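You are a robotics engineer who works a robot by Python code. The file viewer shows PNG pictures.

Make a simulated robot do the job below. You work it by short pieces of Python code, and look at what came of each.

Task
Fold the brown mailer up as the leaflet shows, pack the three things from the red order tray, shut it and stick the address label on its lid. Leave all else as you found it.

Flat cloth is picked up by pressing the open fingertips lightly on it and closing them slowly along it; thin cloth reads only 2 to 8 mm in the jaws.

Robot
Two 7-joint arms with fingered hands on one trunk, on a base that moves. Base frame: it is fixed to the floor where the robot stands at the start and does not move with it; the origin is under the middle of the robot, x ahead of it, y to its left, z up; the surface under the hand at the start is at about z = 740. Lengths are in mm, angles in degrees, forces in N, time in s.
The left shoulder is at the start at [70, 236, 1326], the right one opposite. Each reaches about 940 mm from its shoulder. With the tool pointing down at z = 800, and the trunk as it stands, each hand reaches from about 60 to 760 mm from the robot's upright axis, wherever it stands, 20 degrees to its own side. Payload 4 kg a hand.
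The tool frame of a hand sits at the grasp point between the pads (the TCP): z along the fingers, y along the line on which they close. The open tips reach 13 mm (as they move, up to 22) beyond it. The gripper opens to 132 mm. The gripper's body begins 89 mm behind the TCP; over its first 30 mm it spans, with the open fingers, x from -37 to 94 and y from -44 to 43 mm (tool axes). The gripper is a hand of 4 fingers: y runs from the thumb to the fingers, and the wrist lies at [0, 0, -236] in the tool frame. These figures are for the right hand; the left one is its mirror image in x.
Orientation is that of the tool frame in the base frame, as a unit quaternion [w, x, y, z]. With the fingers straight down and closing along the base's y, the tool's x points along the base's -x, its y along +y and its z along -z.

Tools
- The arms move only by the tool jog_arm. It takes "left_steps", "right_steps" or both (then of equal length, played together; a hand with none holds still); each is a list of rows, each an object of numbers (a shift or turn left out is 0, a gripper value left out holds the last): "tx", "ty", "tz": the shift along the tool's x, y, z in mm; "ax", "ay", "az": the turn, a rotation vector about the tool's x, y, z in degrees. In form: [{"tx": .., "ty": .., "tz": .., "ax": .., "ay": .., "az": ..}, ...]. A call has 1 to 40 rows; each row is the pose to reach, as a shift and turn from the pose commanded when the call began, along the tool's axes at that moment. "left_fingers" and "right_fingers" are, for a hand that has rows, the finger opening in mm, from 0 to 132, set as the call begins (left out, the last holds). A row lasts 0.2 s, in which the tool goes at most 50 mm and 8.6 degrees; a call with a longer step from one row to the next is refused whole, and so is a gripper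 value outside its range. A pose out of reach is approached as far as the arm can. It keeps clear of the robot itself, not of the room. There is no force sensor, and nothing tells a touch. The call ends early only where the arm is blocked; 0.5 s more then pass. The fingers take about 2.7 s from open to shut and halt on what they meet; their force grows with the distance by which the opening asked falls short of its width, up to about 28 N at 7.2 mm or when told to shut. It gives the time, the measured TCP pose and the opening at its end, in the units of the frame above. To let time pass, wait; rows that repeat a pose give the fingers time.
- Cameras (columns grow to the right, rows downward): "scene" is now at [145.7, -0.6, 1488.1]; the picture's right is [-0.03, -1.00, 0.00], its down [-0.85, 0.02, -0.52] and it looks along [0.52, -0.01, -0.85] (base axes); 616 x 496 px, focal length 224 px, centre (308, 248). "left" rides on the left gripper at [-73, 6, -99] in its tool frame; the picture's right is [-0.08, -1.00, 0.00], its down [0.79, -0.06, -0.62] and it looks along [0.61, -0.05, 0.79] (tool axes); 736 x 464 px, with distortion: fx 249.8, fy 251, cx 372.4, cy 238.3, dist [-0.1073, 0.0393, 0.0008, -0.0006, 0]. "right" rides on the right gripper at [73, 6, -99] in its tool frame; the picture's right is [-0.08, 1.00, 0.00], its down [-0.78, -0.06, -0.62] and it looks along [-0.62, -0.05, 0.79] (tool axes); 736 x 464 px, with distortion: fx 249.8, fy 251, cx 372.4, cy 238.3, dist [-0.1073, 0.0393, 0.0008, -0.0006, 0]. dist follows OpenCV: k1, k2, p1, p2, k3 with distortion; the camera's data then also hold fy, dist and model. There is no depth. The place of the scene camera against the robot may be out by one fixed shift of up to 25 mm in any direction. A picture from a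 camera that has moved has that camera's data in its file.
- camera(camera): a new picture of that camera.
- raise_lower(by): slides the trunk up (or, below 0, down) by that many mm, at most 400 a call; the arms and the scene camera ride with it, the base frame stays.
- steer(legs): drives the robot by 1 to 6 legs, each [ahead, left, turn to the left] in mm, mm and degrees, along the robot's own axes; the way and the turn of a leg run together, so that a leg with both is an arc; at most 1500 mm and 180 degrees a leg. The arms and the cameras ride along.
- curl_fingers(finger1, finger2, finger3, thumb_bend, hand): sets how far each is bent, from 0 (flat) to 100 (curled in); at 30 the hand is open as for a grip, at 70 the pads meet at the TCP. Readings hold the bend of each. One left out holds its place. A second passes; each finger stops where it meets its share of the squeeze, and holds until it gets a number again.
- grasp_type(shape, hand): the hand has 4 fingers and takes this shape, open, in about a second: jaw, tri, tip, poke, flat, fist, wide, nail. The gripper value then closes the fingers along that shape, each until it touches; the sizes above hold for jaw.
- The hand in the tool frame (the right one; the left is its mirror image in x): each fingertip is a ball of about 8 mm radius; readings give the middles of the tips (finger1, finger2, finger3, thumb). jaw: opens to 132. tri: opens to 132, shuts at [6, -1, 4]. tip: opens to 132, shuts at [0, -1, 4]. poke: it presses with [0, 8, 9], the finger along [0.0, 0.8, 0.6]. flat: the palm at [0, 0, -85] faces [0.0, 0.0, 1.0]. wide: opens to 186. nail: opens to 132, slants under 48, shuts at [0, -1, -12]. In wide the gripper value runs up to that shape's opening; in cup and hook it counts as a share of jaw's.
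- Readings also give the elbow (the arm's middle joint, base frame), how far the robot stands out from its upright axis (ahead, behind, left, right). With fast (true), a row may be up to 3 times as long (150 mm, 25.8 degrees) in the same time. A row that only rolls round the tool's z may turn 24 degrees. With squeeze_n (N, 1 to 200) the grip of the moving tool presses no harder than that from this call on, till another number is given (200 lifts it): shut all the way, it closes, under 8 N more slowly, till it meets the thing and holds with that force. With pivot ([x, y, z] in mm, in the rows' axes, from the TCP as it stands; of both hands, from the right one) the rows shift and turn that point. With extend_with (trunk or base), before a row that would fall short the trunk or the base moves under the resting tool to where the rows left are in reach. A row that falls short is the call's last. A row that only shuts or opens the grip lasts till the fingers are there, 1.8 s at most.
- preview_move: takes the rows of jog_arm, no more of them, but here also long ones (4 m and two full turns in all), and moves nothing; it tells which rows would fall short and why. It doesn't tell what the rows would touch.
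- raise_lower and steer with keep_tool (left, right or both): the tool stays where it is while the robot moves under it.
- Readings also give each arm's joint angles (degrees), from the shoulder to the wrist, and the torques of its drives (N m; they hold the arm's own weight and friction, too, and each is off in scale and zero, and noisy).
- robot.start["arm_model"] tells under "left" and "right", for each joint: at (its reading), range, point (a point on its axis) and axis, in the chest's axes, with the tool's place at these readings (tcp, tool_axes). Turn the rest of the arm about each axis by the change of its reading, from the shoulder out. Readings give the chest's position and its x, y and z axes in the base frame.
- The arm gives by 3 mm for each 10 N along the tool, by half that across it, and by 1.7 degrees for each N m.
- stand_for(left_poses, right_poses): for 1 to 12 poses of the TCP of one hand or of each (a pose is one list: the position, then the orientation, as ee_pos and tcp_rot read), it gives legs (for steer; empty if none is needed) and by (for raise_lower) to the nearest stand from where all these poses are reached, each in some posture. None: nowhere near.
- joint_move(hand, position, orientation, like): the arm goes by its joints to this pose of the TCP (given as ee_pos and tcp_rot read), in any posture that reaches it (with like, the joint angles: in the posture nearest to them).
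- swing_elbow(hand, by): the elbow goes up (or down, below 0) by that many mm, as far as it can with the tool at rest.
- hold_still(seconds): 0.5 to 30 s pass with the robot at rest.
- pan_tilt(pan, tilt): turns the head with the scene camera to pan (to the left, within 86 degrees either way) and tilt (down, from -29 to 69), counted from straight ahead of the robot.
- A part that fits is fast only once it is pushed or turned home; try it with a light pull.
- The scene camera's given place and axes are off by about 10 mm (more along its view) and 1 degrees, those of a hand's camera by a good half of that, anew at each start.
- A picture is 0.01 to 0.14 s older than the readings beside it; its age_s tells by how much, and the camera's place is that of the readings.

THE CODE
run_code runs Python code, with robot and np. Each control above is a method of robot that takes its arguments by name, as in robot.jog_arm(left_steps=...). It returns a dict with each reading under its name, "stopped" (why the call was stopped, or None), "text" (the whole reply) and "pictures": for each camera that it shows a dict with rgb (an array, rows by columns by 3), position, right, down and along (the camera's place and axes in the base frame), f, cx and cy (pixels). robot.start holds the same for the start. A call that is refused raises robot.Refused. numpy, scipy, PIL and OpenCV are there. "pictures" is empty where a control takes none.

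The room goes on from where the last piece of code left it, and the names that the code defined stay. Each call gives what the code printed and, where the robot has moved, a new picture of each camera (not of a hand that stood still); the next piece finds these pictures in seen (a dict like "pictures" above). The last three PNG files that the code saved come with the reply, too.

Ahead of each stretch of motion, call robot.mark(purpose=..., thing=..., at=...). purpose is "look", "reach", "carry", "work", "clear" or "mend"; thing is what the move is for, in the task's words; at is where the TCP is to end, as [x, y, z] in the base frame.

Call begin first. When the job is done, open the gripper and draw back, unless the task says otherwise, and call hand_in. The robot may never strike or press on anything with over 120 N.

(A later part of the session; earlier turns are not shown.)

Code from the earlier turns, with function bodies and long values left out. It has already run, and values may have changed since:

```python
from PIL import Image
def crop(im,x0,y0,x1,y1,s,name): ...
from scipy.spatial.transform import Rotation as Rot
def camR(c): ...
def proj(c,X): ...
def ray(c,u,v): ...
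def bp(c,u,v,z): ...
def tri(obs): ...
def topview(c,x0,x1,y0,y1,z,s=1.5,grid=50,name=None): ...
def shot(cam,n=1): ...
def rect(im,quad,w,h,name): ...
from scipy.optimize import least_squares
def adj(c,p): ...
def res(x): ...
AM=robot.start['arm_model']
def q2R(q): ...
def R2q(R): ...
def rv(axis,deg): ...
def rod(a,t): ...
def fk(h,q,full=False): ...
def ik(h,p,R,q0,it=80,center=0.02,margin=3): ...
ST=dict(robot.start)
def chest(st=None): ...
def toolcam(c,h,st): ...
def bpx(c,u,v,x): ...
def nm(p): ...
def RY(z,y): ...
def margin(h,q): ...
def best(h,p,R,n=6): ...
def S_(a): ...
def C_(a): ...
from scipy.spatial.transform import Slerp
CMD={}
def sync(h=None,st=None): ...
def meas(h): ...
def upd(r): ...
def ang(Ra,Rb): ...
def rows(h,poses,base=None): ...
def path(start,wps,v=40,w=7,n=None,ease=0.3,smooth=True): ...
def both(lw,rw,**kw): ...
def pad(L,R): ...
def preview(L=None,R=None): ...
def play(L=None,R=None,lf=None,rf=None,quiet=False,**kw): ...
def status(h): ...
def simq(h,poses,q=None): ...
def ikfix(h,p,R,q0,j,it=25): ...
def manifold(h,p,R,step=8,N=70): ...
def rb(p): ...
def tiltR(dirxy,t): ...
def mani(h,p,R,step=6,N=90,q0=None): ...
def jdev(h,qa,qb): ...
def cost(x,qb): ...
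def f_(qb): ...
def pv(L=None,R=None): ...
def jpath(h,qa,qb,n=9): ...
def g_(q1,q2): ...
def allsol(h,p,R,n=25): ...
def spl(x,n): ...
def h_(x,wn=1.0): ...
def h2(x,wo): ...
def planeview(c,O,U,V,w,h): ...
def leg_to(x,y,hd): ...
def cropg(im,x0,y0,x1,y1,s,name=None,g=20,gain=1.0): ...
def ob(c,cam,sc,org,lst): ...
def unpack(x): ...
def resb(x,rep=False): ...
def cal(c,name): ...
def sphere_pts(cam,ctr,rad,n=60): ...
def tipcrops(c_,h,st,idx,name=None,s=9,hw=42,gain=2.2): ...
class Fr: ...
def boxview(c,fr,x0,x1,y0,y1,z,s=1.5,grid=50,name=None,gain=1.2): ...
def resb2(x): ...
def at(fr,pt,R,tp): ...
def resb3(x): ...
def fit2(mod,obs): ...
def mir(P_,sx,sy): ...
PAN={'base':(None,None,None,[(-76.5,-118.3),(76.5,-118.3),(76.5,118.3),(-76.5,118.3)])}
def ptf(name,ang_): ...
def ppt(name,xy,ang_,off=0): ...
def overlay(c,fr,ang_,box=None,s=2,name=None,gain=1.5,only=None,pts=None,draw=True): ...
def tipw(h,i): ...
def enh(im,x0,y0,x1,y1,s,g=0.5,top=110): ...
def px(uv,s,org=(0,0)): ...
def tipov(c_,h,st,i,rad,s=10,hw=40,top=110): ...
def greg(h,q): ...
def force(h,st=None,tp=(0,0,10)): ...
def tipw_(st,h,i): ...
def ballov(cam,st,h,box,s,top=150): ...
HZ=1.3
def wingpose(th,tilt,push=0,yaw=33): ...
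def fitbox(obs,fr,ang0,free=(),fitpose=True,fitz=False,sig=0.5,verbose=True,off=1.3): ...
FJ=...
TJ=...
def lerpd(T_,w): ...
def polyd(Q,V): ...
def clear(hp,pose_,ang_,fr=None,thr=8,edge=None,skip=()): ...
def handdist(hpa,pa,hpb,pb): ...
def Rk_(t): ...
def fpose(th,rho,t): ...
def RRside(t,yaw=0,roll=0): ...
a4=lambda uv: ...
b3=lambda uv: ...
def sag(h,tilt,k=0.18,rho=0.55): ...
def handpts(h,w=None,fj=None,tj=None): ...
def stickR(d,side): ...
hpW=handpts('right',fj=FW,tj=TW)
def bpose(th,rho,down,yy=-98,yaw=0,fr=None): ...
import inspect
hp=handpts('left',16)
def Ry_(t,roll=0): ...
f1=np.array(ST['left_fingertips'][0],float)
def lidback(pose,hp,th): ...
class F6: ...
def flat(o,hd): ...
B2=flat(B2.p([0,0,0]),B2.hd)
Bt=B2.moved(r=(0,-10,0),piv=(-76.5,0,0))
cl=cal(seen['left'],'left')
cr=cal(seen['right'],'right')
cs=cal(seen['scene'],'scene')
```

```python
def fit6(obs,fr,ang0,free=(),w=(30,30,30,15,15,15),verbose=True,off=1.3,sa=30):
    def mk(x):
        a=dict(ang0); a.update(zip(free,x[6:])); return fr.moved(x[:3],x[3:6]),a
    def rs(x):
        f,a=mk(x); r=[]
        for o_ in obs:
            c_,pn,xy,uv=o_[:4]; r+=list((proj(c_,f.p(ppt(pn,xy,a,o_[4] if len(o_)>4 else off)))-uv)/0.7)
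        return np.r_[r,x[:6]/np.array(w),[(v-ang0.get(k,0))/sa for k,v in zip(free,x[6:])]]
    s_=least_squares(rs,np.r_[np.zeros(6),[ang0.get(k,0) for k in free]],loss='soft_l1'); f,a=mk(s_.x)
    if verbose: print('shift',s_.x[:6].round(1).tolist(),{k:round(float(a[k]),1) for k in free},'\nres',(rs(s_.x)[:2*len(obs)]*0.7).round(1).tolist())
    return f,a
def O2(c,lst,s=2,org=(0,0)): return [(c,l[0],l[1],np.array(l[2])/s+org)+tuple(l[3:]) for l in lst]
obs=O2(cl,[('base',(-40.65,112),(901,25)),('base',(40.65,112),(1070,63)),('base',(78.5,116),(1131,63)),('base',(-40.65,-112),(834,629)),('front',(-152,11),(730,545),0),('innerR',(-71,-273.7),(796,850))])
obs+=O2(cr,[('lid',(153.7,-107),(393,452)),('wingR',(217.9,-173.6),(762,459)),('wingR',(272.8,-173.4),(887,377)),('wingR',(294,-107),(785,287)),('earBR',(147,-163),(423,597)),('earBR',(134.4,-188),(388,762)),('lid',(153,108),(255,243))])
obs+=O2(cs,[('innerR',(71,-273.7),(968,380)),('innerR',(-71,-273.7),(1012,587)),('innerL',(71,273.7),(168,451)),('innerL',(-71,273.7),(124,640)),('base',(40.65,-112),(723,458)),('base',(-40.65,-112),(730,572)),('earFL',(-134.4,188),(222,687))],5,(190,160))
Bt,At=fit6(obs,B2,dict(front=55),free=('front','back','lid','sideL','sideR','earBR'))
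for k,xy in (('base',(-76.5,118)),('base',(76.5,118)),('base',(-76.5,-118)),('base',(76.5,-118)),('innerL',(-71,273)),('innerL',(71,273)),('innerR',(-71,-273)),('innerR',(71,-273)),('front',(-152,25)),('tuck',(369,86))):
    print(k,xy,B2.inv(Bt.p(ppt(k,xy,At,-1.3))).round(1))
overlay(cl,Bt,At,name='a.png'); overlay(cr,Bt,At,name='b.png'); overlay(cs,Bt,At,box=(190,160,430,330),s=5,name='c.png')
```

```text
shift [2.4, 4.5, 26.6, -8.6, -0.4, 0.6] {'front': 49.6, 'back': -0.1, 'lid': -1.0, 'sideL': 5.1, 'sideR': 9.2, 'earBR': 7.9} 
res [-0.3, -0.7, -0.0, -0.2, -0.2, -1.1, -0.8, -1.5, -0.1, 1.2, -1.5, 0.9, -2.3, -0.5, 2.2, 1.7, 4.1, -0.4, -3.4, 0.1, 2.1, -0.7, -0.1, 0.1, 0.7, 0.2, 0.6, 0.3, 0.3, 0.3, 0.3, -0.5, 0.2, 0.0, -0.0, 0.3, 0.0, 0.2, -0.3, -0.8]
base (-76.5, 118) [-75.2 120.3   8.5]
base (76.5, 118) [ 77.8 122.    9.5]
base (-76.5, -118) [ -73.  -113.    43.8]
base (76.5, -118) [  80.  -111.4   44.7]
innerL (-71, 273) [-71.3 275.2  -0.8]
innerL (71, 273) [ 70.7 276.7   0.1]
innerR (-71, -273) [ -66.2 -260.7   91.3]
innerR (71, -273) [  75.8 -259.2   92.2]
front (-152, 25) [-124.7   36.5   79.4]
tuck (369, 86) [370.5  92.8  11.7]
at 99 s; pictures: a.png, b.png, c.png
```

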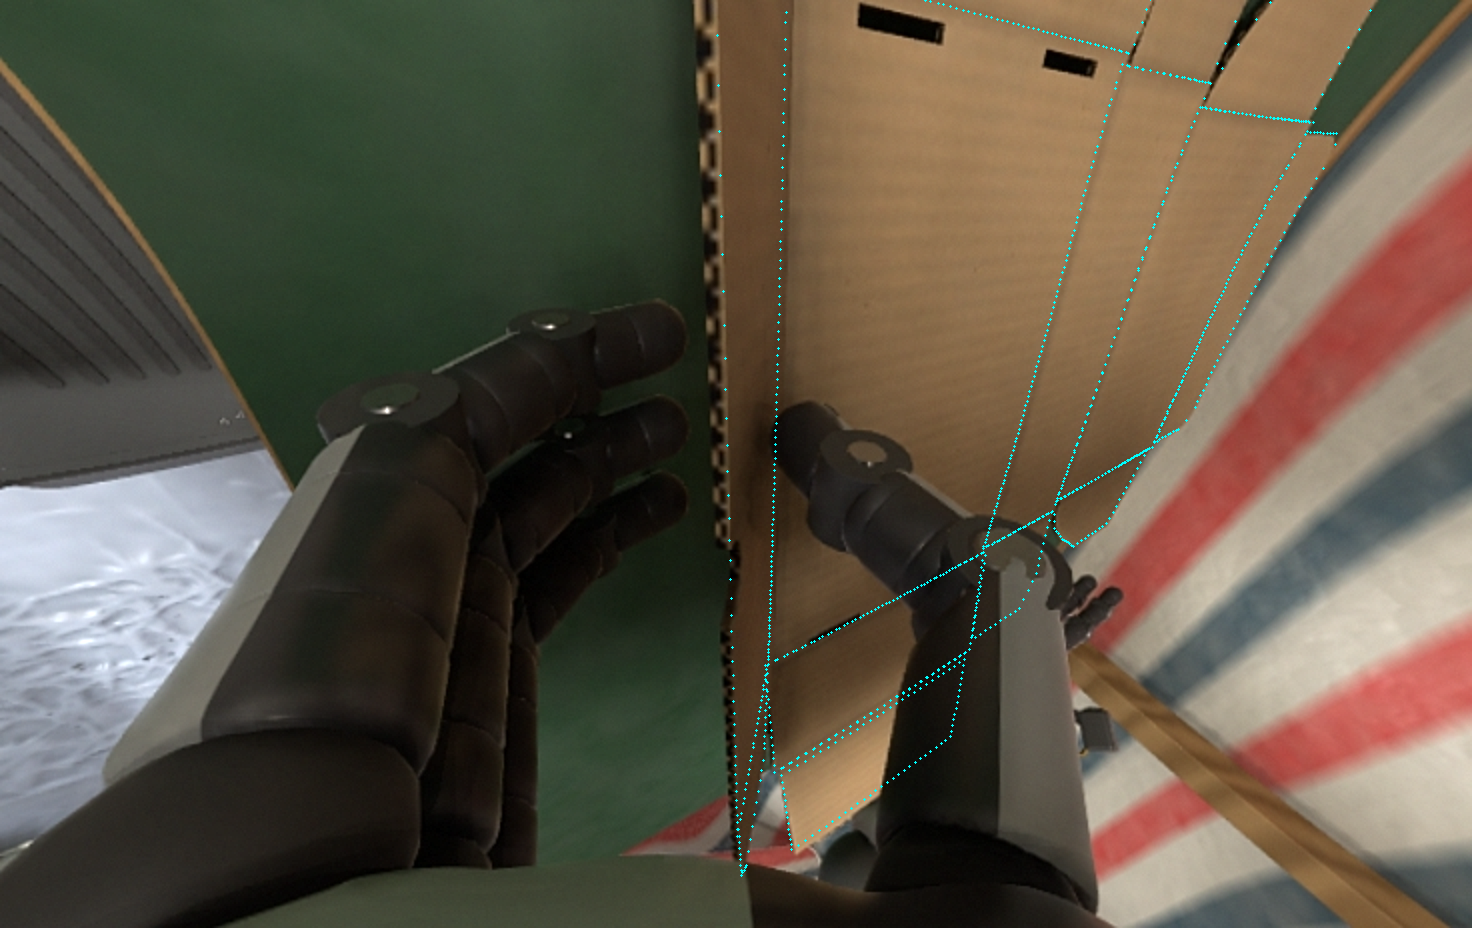

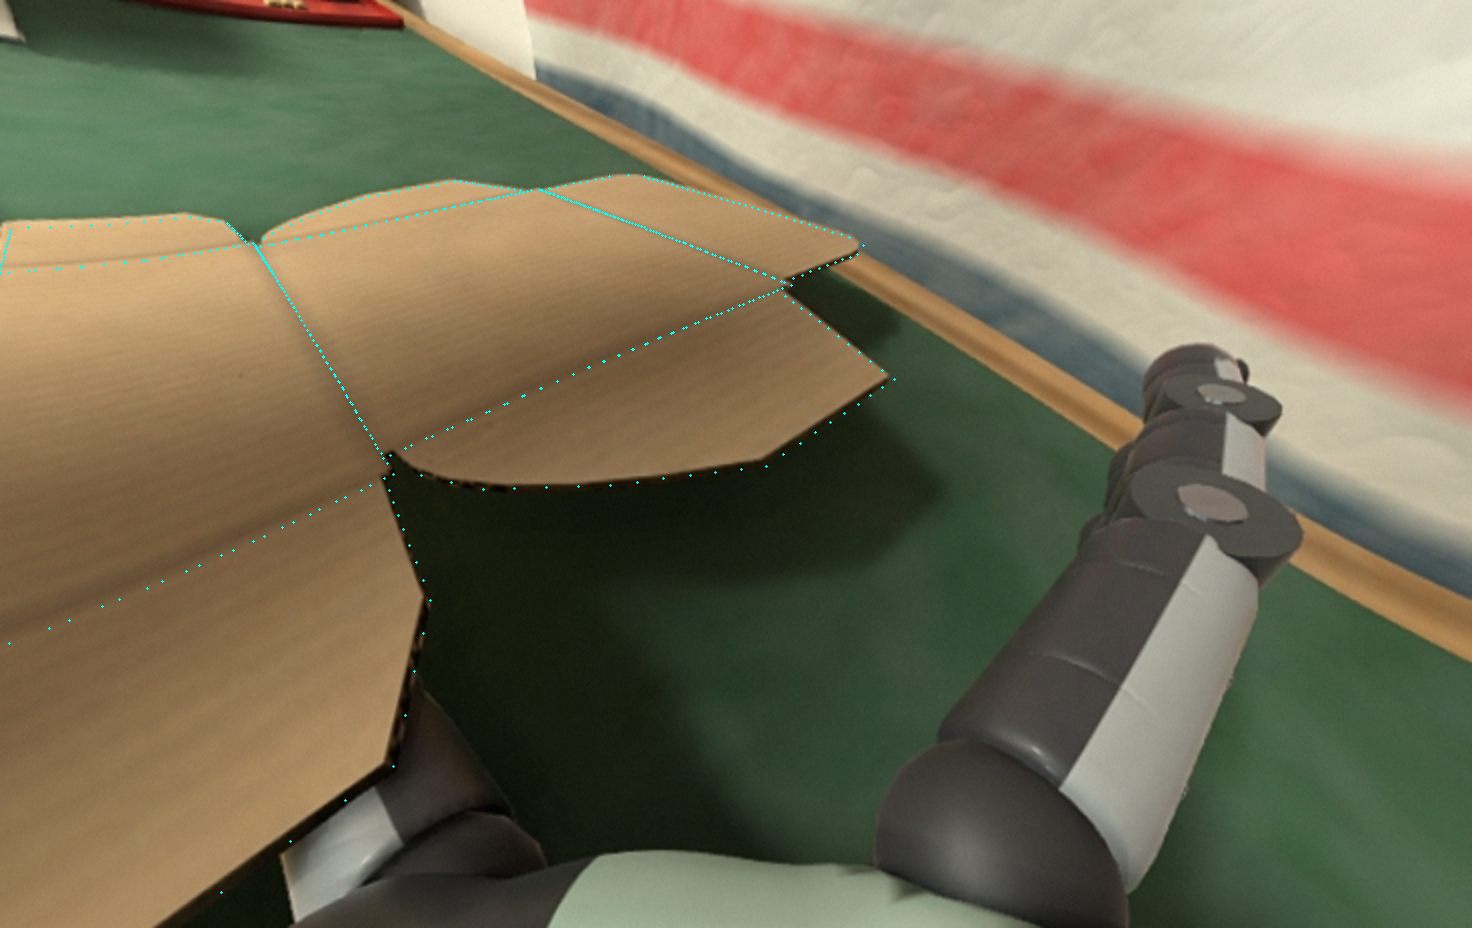

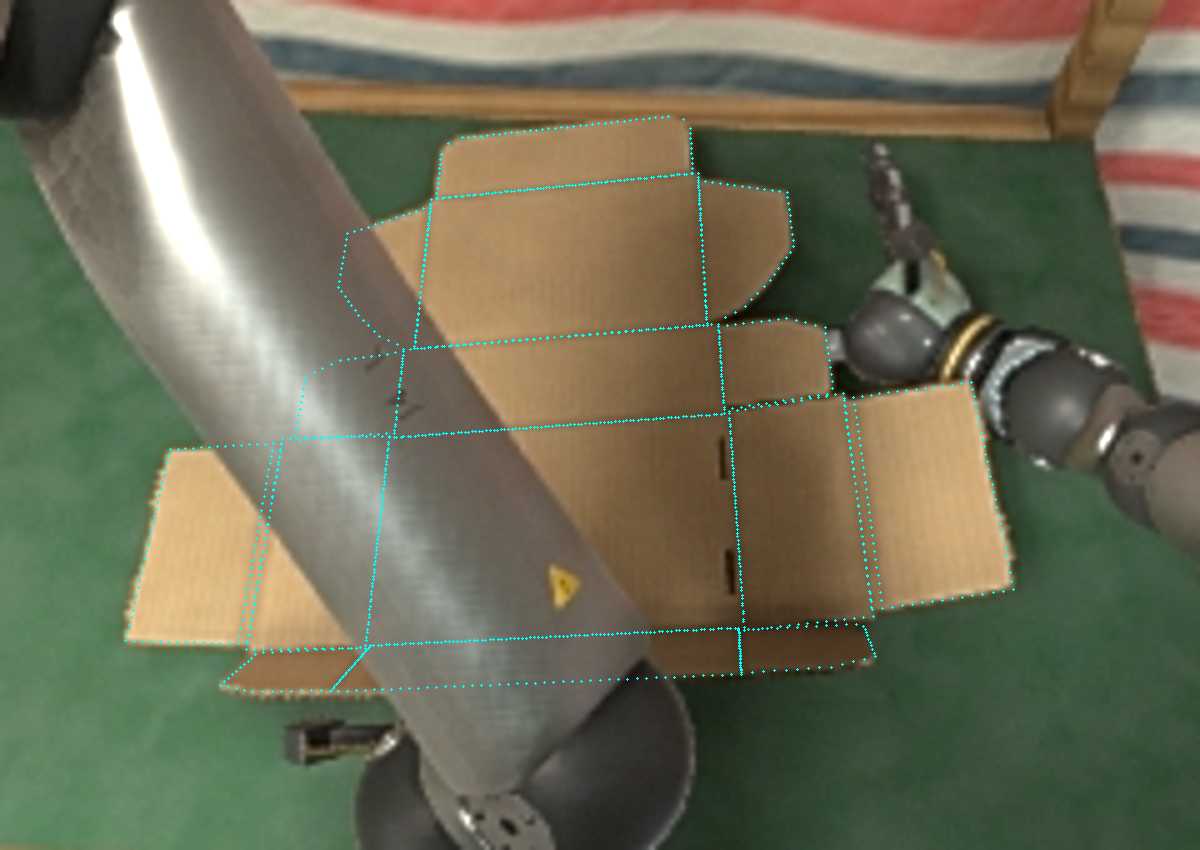

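```python
print(clear(hpW,meas('right'),At,Bt,thr=25))
print(clear(handpts('left',16),meas('left'),At,Bt,thr=25))
p,Rm=B2.ipose(meas('right')); W=p+hpW[1][:,:3]@Rm.T
for n_,w_,q_ in zip(hpW[0],W,hpW[1]):
    if n_.startswith('th') or n_ in('wrist','block','cam','f1.0tip','f3.0tip'): print(n_,w_.round(0),q_[3])
print(Rm.round(2)); print('body',W[[n=='body' for n in hpW[0]]].round(0).tolist())
for th in (33,60,90,120,150):
    p,Rm=B2.ipose(bpose(th,62,17)); W=p+hpW[1][:,:3]@Rm.T
    print(th,'wrist',W[-1].round(0),'palm',(p+Rm@[0,0,-100]).round(0),clear(hpW,bpose(th,62,17),dict(front=54,back=th),B2,thr=15))
S=shot('scene',4); S16=S
cropg(S['rgb'],330,190,440,300,9,'a.png',gain=1.6);
```

```text
back:th.1 5-, earBR:th.2 2-, lid:th.0 16-, wingR:th.0 17-, innerR:wrist -11-, table:wrist -33
front:th.0tip -3+, table:f3.0tip 8
f1.0tip [ 284. -222.   88.] 7.8
f3.0tip [ 284. -236.   44.] 7.8
th.0tip [134. -98.  25.] 9.5
th.0 [ 134. -102.   27.] 9.75
th.0 [ 135. -106.   28.] 10.0
th.0 [ 135. -110.   29.] 10.25
th.1 [ 135. -114.   30.] 10.5
th.1 [ 135. -122.   33.] 10.875
th.1 [ 135. -129.   35.] 11.25
th.1 [ 135. -137.   37.] 11.625
th.2 [ 135. -145.   40.] 12.0
th.2 [ 135. -158.   44.] 12.25
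th.2 [ 134. -171.   48.] 12.5
th.2 [ 134. -185.   52.] 12.75
cam [ 152. -206.  140.] 18.0
cam [ 140. -225.  122.] 10.0
block [ 129. -257.   27.] 18.0
block [ 143. -241.   33.] 14.0
wrist [ 115. -258.   75.] 36.0
wrist [  98. -275.   80.] 36.0
wrist [  81. -293.   85.] 44.0
wrist [  56. -318.   93.] 50.0
[[ 0.   0.7  0.7]
 [ 0.3 -0.7  0.7]
 [ 1.   0.2 -0.2]]
body [[126.0, -215.0, 38.0], [146.0, -233.0, 44.0], [167.0, -252.0, 50.0], [126.0, -208.0, 59.0], [146.0, -227.0, 65.0], [167.0, -245.0, 71.0], [126.0, -202.0, 80.0], [146.0, -220.0, 86.0], [167.0, -239.0, 92.0], [112.0, -229.0, 43.0], [133.0, -247.0, 48.0], [153.0, -266.0, 54.0], [112.0, -222.0, 64.0], [133.0, -241.0, 69.0], [153.0, -259.0, 75.0], [112.0, -216.0, 85.0], [133.0, -234.0, 90.0], [153.0, -253.0, 96.0]]
33 wrist [  56. -318.   93.] palm [ 149. -224.   64.] back:th.1 -5-, earBR:th.2 -13+, lid:th.0 2-, wingR:th.1 2-, table:block 10
60 wrist [  38. -318.  117.] palm [ 132. -224.   88.] back:th.1 -3-, earBR:th.2 -8-, lid:th.0 3-, wingR:th.1 2-
90 wrist [   9. -318.  130.] palm [ 102. -224.  102.] back:th.0tip -0-, earBR:th.1 -1-, lid:th.0 4-, wingR:th.1 4-
120 wrist [ -24. -318.  128.] palm [  70. -224.   99.] back:th.0tip 0-, earBR:th.1 2-, lid:th.0 6-, wingR:th.0 7-
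150 wrist [ -51. -318.  109.] palm [  43. -224.   80.] back:th.0tip 0-, earBR:th.0 4-, lid:th.0tip 6-, wingR:th.0 8-
at 99 s; pictures: a.png
```

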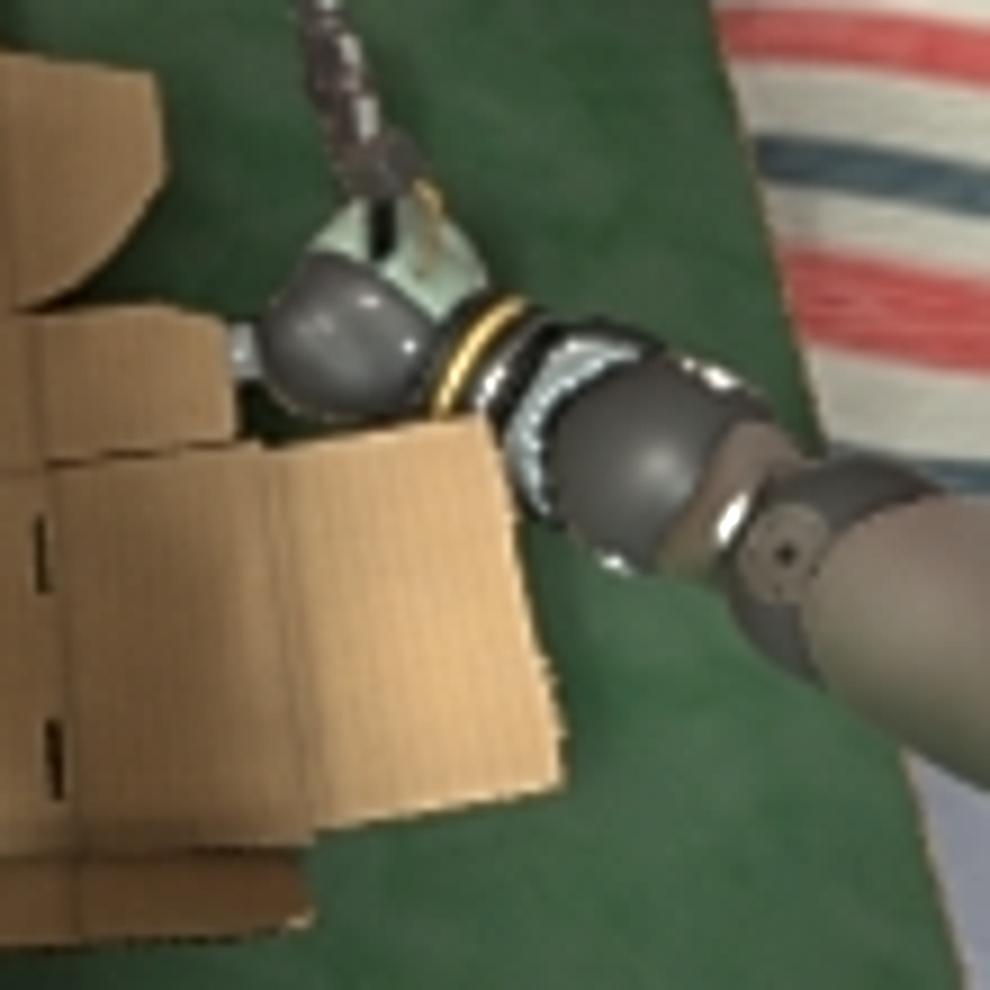

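```python
hp16=handpts('left',16)
f1L=np.array([-23,16.3,5.1])
def pressL(x,y,dz,t=30,fr=None): return at(fr or B2,[x,y,2.6+7.8+dz],Ry_(t),f1L)
Rmid=Slerp([0,1],Rot.from_matrix([Rk_(31),Ry_(30)]))
Lw=[B2.pose([-140,25,92],Rmid(0.05).as_matrix()),B2.pose([-112,15,122],Rmid(0.45).as_matrix()),B2.pose([-45,2,85],Rmid(0.95).as_matrix()),pressL(-44,-15,22)]
Lp=path(CMD['left'],Lw,v=22,w=7.5)
for P_ in Lp: print(B2.ipose(P_)[0].round(0),clear(hp16,P_,At,Bt,thr=8,skip=()).replace('table','tb'),'||',clear(hp16,P_,dict(front=54),B2,thr=8))
Rp=path(CMD['right'],[bpose(33,62,17,yaw=-8)],n=5)
print(pv(Lp,Rp)); print(simq('left',Lp+[pressL(-44,-15,-7)]), simq('right',Rp))
```

```text
[-122.   25.   65.] front:th.0tip -4+ || front:f3.0tip 7-
[-133.   25.   79.] front:th.0tip -4+ || 
[-140.   25.   90.] front:th.0tip 3+ || 
[-139.   25.   98.]  || 
[-136.   23.  106.]  || 
[-131.   21.  113.]  || 
[-124.   19.  118.]  || 
[-116.   16.  121.]  || 
[-109.   14.  122.]  || 
[-100.   12.  120.]  || 
[-89.   9. 115.] front:f1.0 7+ || 
[-78.   7. 110.] front:f1.1 7+ || 
[-67.   5. 103.]  || 
[-56.   3.  95.]  || 
[-47.   2.  87.]  || 
[-39.   2.  77.]  || 
[-33.   1.  63.] base:f1.0tip 7+ || 
[-27.   1.  48.] base:f1.0tip -7+, front:cam 6-, tb:f1.0tip -5 || 
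every row is in reach
(array([  76.,    6., -118.,  105.,  -69.,  -51.,   98.]), 3) (array([ 32.,  34., -50.,  58., -19.,  29., 114.]), 49)
at 99 s; pictures: scene
```

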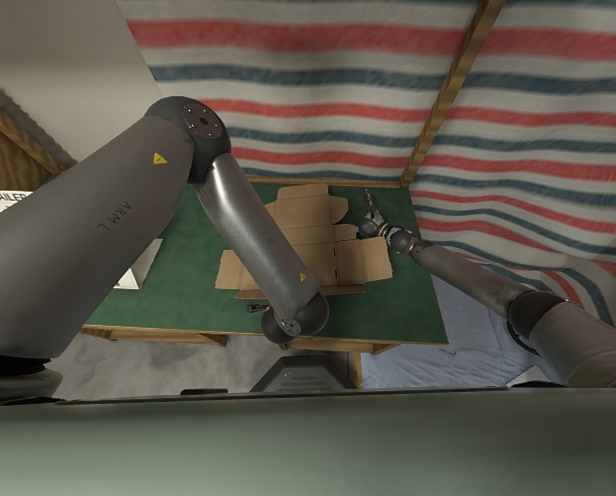

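```python
for h in ('left','right'): print(h,[j['range'] for j in AM[h]['joints']] if 'joints' in AM[h] else AM[h])
Lw=[B2.pose([-140,25,92],Rmid(0.05).as_matrix()),B2.pose([-112,15,125],Rmid(0.45).as_matrix()),B2.pose([-50,2,95],Rmid(0.92).as_matrix()),pressL(-44,-15,42)]
Lp=path(CMD['left'],Lw,v=22,w=7.5)
robot.mark(purpose='reach',thing='brown mailer: base, to hold it down',at=[float(x) for x in Lp[-1][0]])
r=play(Lp,Rp); print(r['time'] if 'time' in r else r['text'][:80])
```

```text
left {'at': [102.22, 23.16, 124.69, 78.43, 52.93, 18.28, -104.24], 'range': [[-66.0, 170.0], [-23.0, 147.0], [-147.0, 147.0], [2.0, 144.0], [-84.0, 84.0], [-115.0, 115.0], [-172.0, 172.0]], 'point': [[64.7, 160.8, 0.7], [64.7, 234.0, 0.8], [158.3, 275.0, 21.5], [370.5, 394.3, 50.2], [396.7, 631.4, -100.0], [421.1, 637.5, -174.4], [421.5, 637.6, -229.4]], 'axis': [[0.0, -1.0, -0.0011], [-0.2156, -0.0011, 0.9765], [-0.8978, -0.3931, -0.1987], [-0.3959, 0.5224, 0.7552], [-0.9183, -0.2334, -0.3199], [-0.246, 0.9693, -0.0012], [-0.0066, -0.0004, 1.0]], 'slides': [False, False, False, False, False, False, False], 'tcp': [422.7, 637.6, -410.7], 'tool_axes': [[-1.0, 0.0, -0.0066], [0.0, 1.0, 0.0004], [0.0066, 0.0004, -1.0]]}
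right {'at': [93.85, 29.39, -99.92, 88.34, -82.01, 3.43, 58.94], 'range': [[-66.0, 170.0], [-23.0, 147.0], [-147.0, 147.0], [2.0, 144.0], [-84.0, 84.0], [-115.0, 115.0], [-172.0, 172.0]], 'point': [[64.7, -163.8, 0.4], [64.7, -237.0, 0.3], [155.3, -288.2, 6.7], [382.1, -380.5, 17.3], [554.4, -160.3, -18.3], [559.0, -162.6, -96.7], [559.4, -162.6, -151.7]], 'axis': [[0.0, -1.0, -0.0011], [0.0711, 0.0011, -0.9975], [0.8691, -0.4908, 0.0614], [0.0143, 0.1489, 0.9887], [0.8545, -0.5154, 0.0653], [0.5163, 0.8564, 0.0042], [0.0068, 0.0008, -1.0]], 'slides': [False, False, False, False, False, False, False], 'tcp': [560.6, -162.5, -333.0], 'tool_axes': [[-1.0, 0.0004, -0.0068], [0.0004, 1.0, 0.0008], [0.0068, 0.0008, -1.0]]}
left pos [ 446.9 -428.1  811. ] err [-2.5  1.8  2.1] rot err [-0.   0.3 -0.2] w 17.0 q [  93.   -2. -127.  114.  -67.  -39.  115.]
right pos [ 650.2 -638.4  780.6] err [-1.8 -0.2  0.1] rot err [-0.3 -0.  -0.1] w 185.8 q [ 36.  38. -65.  61.  -5.  30. 126.]
clock: 103.1
left_ee_pos: [446.9, -428.1, 811.0]
left_tcp_rot: [0.037, 0.957, -0
at 103 s; pictures: scene, right, left
```

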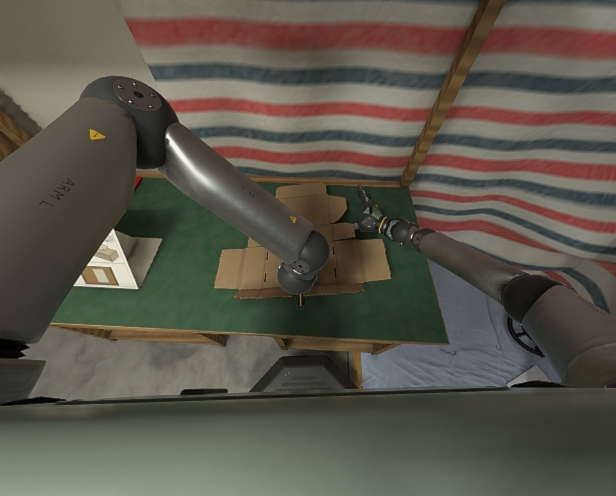

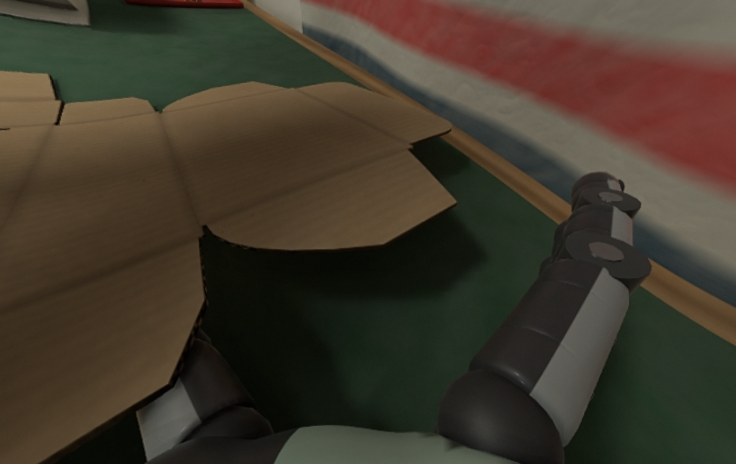

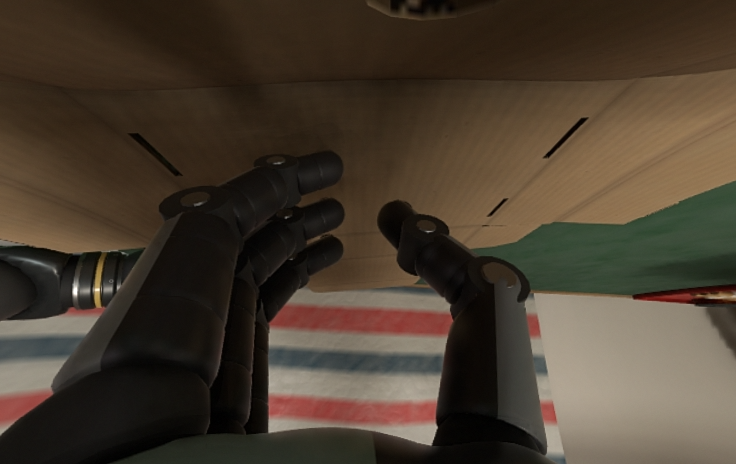

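```python
def cams():
    return [cal(seen[k],k) if k in seen else None for k in ('left','right','scene')]
cl,cr,cs=cams()
overlay(cl,Bt,At,name='a.png',draw=False); overlay(cr,Bt,At,name='b.png',draw=False); overlay(cs,Bt,At,box=(190,160,430,330),s=5,name='c.png',draw=False)
```

```text
at 103 s; pictures: a.png, b.png, c.png
```

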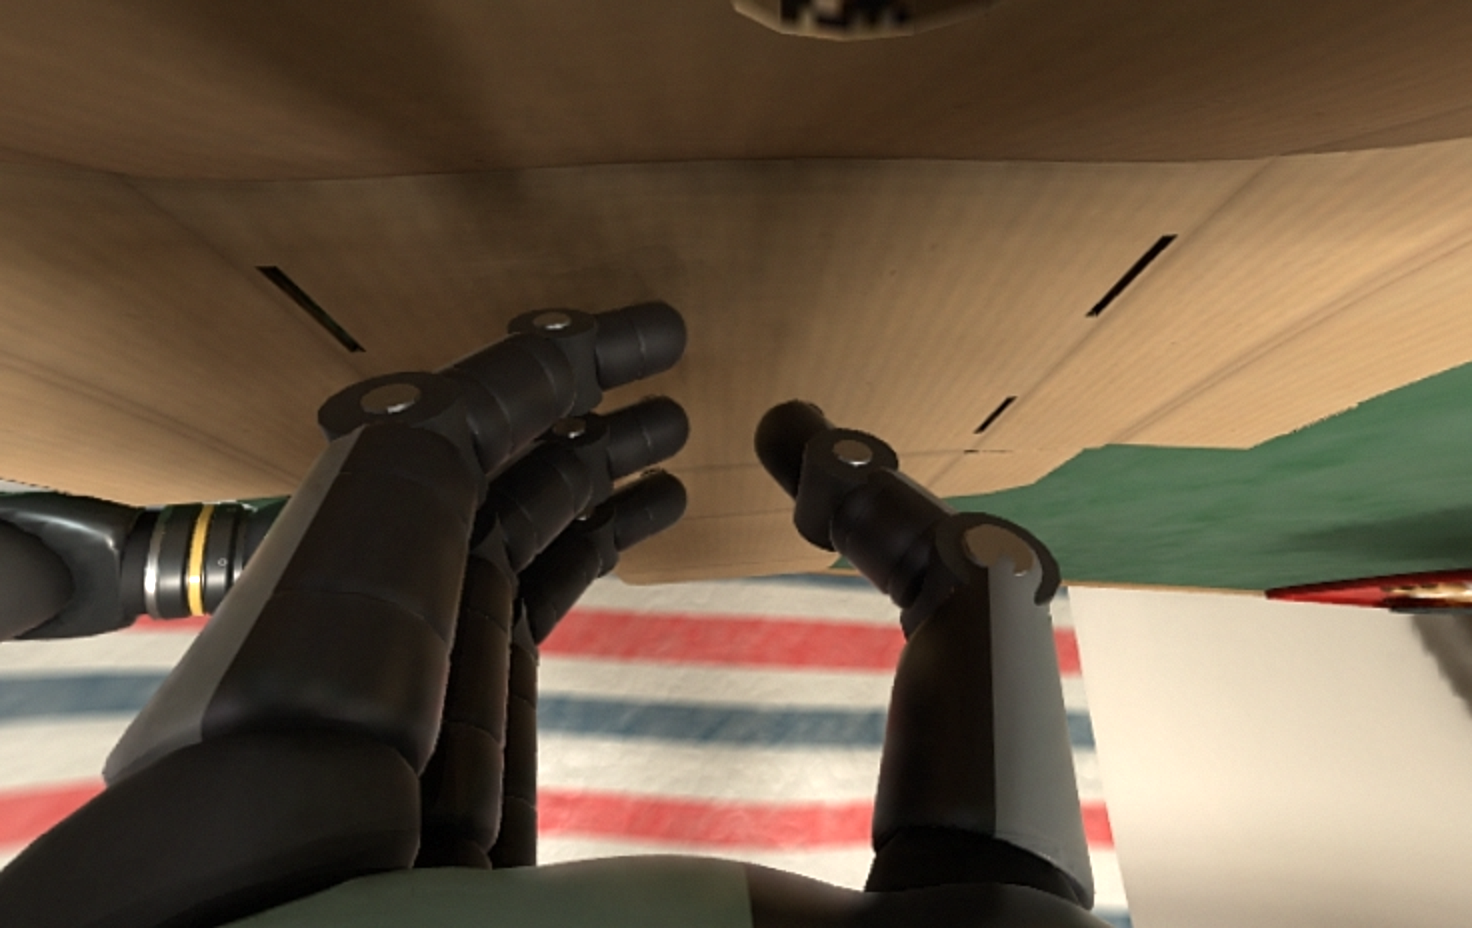

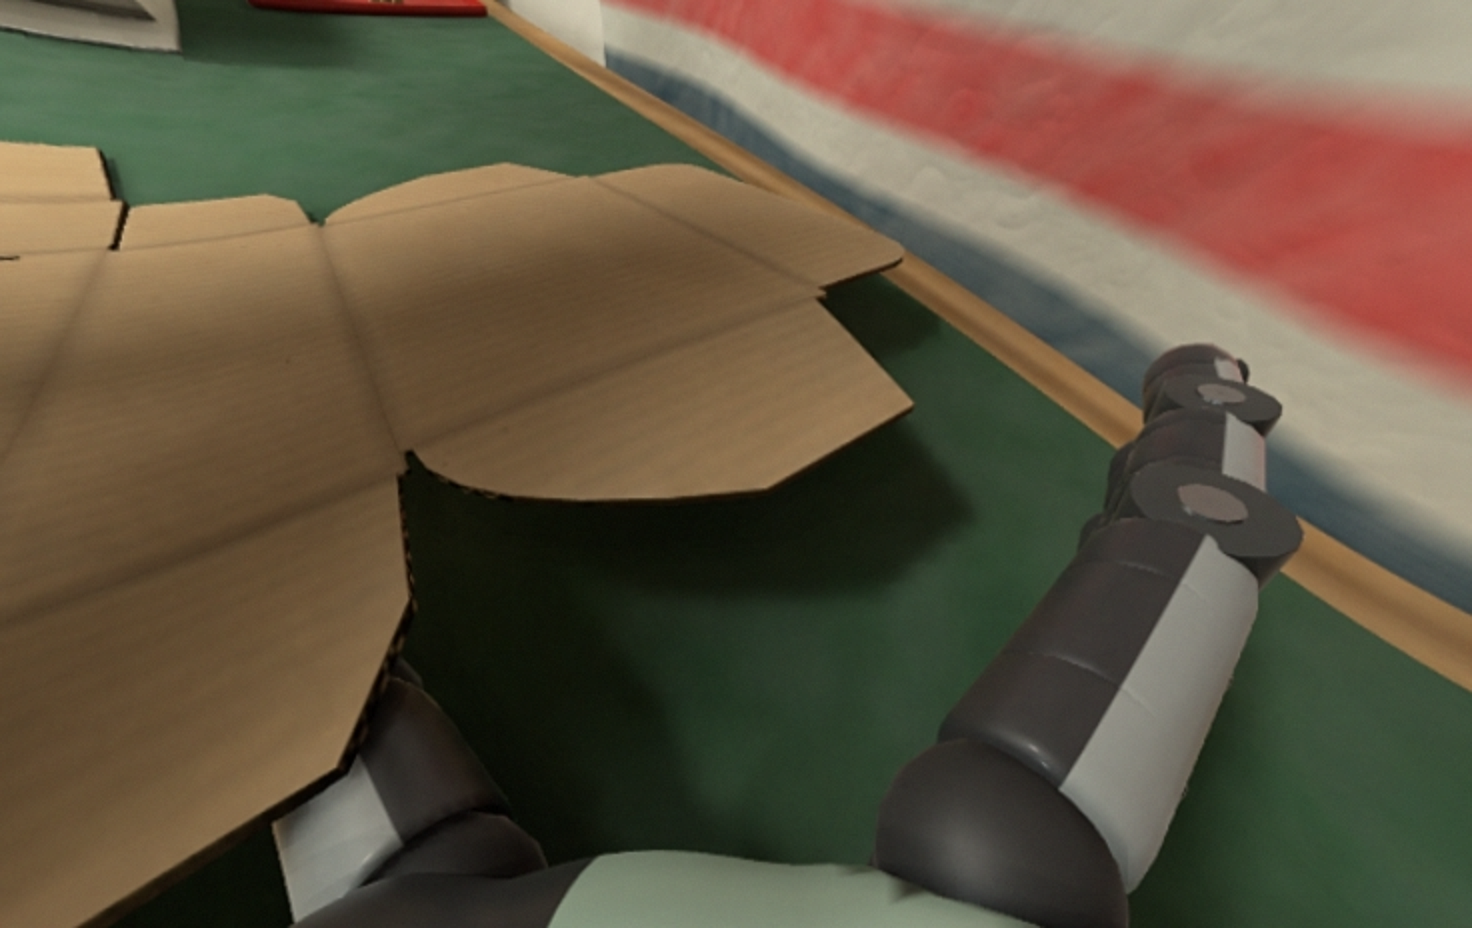

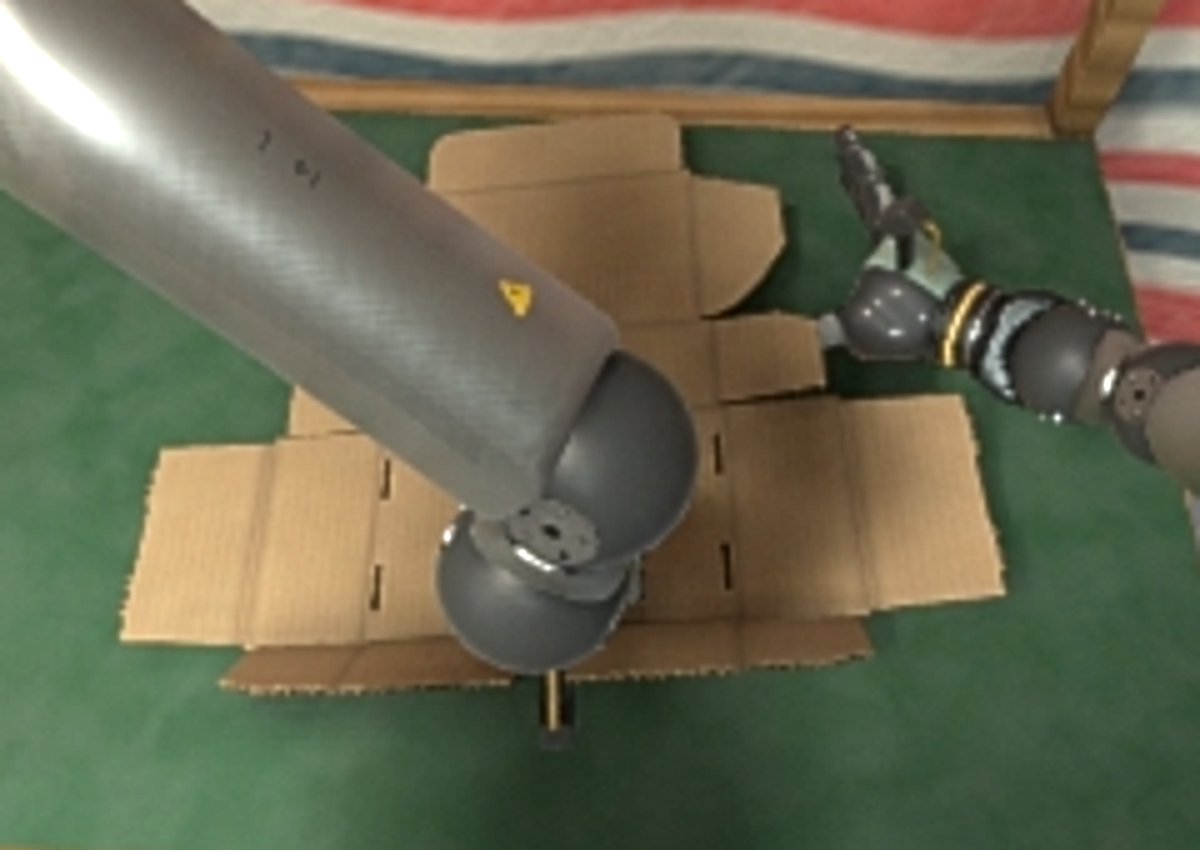

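```python
obs=O2(cl,[('base',(-56.6,-112),(265,267)),('base',(-24.7,-112),(356,351)),('base',(-56.6,112),(1168,236)),('base',(-24.7,112),(1093,316)),('base',(24.7,112),(1011,397)),('base',(56.6,112),(978,432))])
obs+=O2(cr,[('lid',(153.7,-107),(410,452)),('wingR',(217.9,-173.6),(768,489)),('wingR',(272.8,-173.4),(912,404)),('wingR',(294,-107),(820,296)),('earBR',(147,-163),(410,603)),('earBR',(134.4,-188),(342,765)),('lid',(153,108),(320,223)),('base',(78.5,116),(113,249)),('innerL',(71,273.7),(99,147))])
obs+=O2(cs,[('innerR',(71,-273.7),(962,395)),('innerR',(-71,-273.7),(1004,593)),('innerL',(71,273.7),(161,450)),('innerL',(-71,273.7),(121,638)),('base',(40.65,-112),(717,454)),('base',(-40.65,-112),(728,566)),('base',(40.65,112),(386,479)),('base',(-40.65,112),(377,587)),('earFL',(-134.4,188),(221,685))],5,(190,160))
Bt,At=fit6(obs,B2,dict(front=55),free=('front','back','lid','sideL','sideR','earBR'))
def corners(Bt,At,ref=None):
    for k,xy in (('base',(-76.5,118)),('base',(76.5,118)),('base',(-76.5,-118)),('base',(76.5,-118)),('innerL',(-71,273)),('innerL',(71,273)),('innerR',(-71,-273)),('innerR',(71,-273)),('front',(-152,0)),('tuck',(369,86))):
        print(k,xy,(ref or B2).inv(Bt.p(ppt(k,xy,At,-1.3))).round(1))
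corners(Bt,At)
print(Bt.inv(tipw('left',0)), Bt.inv(tipw('right',3)))
overlay(cl,Bt,At,name='a.png');
```

```text
shift [5.4, 7.2, 24.7, -7.7, -0.2, 1.5] {'front': 47.1, 'back': -0.4, 'lid': -0.0, 'sideL': 4.0, 'sideR': 1.1, 'earBR': 11.4} 
res [2.8, 0.0, 3.1, 0.3, 0.7, 0.1, -1.3, 0.2, 0.7, -0.3, -0.4, 0.2, -0.7, -0.2, 1.4, 2.0, 4.0, 0.1, -4.2, -0.3, 1.9, -1.6, -0.3, 0.7, -0.2, 1.5, -0.6, 0.7, -1.0, 0.8, -0.1, -0.2, 0.3, 0.3, 0.3, -0.1, -0.1, 0.7, 0.2, 0.1, -0.2, 0.2, 0.3, -0.1, -0.0, 0.3, -0.5, 0.1]
base (-76.5, 118) [-74.1 122.1   8.8]
base (76.5, 118) [ 78.8 126.1   9.1]
base (-76.5, -118) [ -68.  -111.8   40.2]
base (76.5, -118) [  85.  -107.7   40.6]
innerL (-71, 273) [-72.7 276.9  -1.1]
innerL (71, 273) [ 69.3 280.7  -0.8]
innerR (-71, -273) [ -58.4 -264.8   63.9]
innerR (71, -273) [  83.5 -261.    64.2]
front (-152, 0) [-123.7   11.2   79.6]
tuck (369, 86) [372.1 101.9  12.1]
[-52.8 -23.8  27.1] [ 122.3 -108.4  -12.8]
at 103 s; pictures: a.png
```

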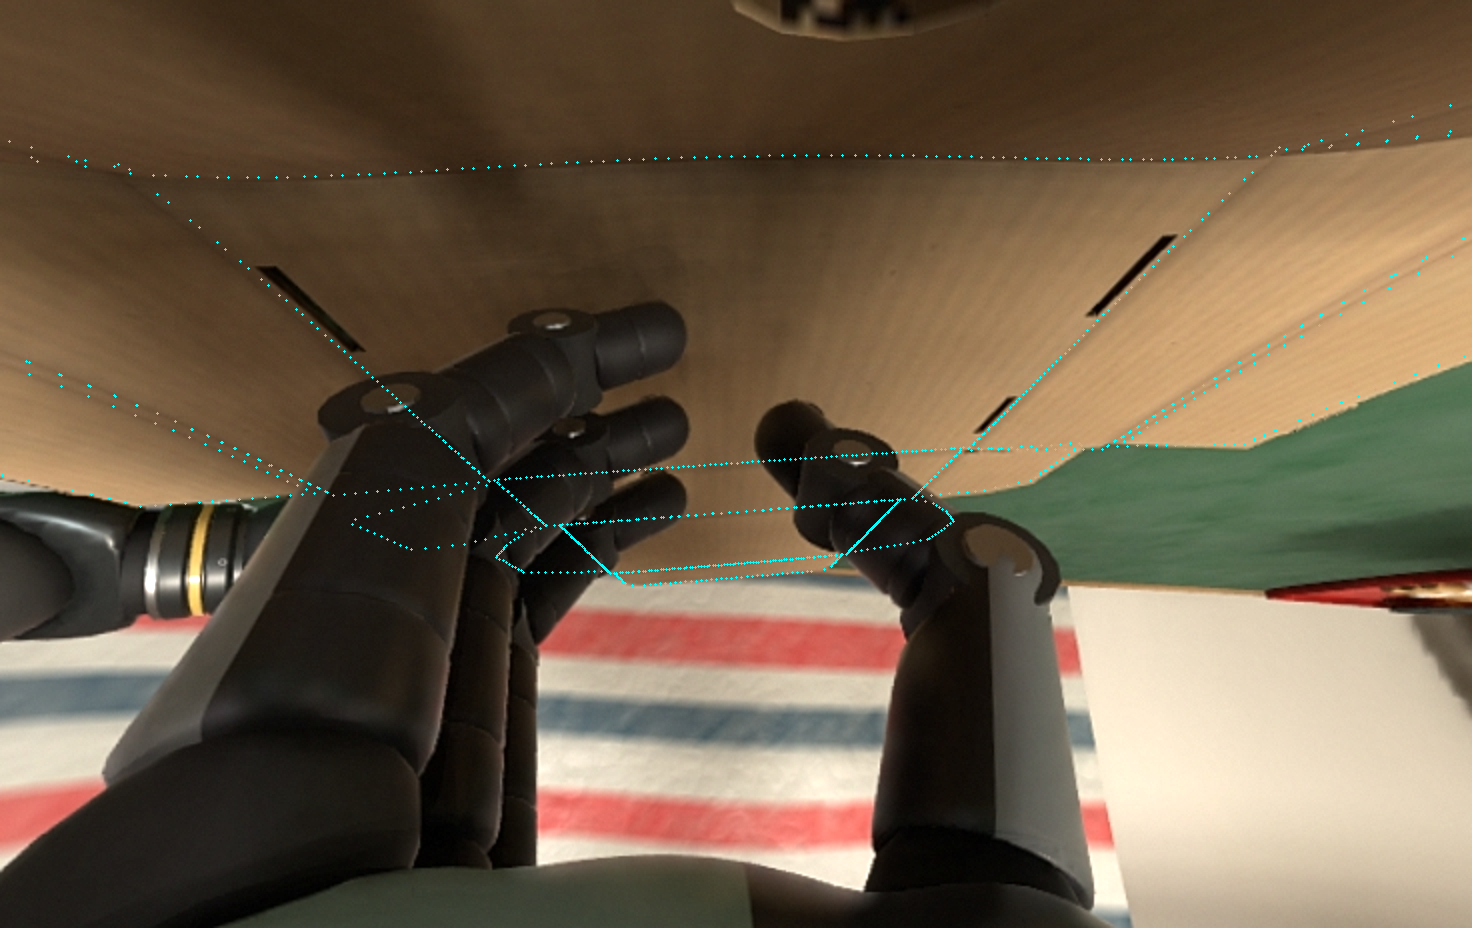

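```python
f0=force('left')[0]; fr0=force('right')[0]
Lp=path(CMD['left'],[pressL(-36,-15,25),pressL(-36,-15,2),pressL(-36,-15,-8.5)],v=[12,10,5])
robot.mark(purpose='work',thing='brown mailer: hold the base down',at=[float(x) for x in Lp[-1][0]])
r=play(Lp)
print(B2.R.T@f0,B2.R.T@force('left')[0],B2.R.T@fr0,B2.R.T@force('right')[0]); print(B2.inv(tipw('left',0)),ST['left_fingertips'])
```

```text
left pos [ 459.2 -437.3  770.1] err [ 2.1 -5.2 11.7] rot err [-1.   0.5  0.1] w 17.5 q [  86.   -0. -128.  107.  -60.  -43.  105.]
[ 0.1 -2.1 -1.8] [ 4.9 -5.8 25.6] [-0.1  1.1 -4.2] [ 1.6  0.5 -7.8]
[-34.  -15.2  17. ] [[-22.7, 11.8, 1.7], [0.6, 15.8, 5.0], [23.6, 15.3, 5.0], [0.5, -16.8, 2.9]]
at 105 s; pictures: scene, left
```

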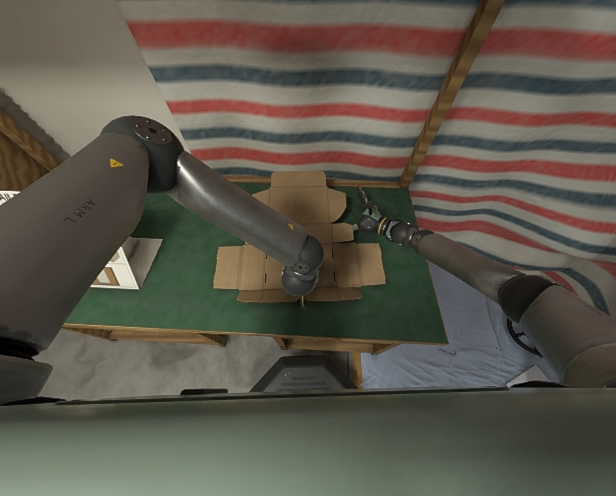

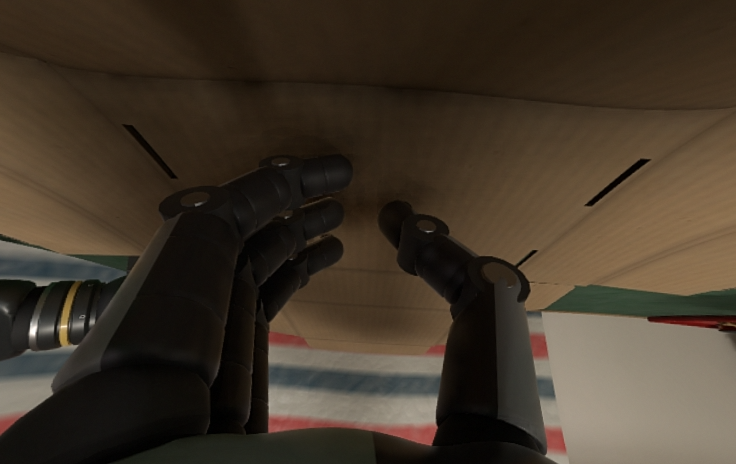

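```python
cl,cr,cs=cams(); cr=cal(shot('right'),'right')
overlay(cl,Bt,At,name='a.png',draw=False); overlay(cr,Bt,At,name='b.png',draw=False); overlay(cs,Bt,At,box=(190,160,430,330),s=5,name='c.png',draw=False)
```

```text
at 105 s; pictures: a.png, b.png, c.png
```

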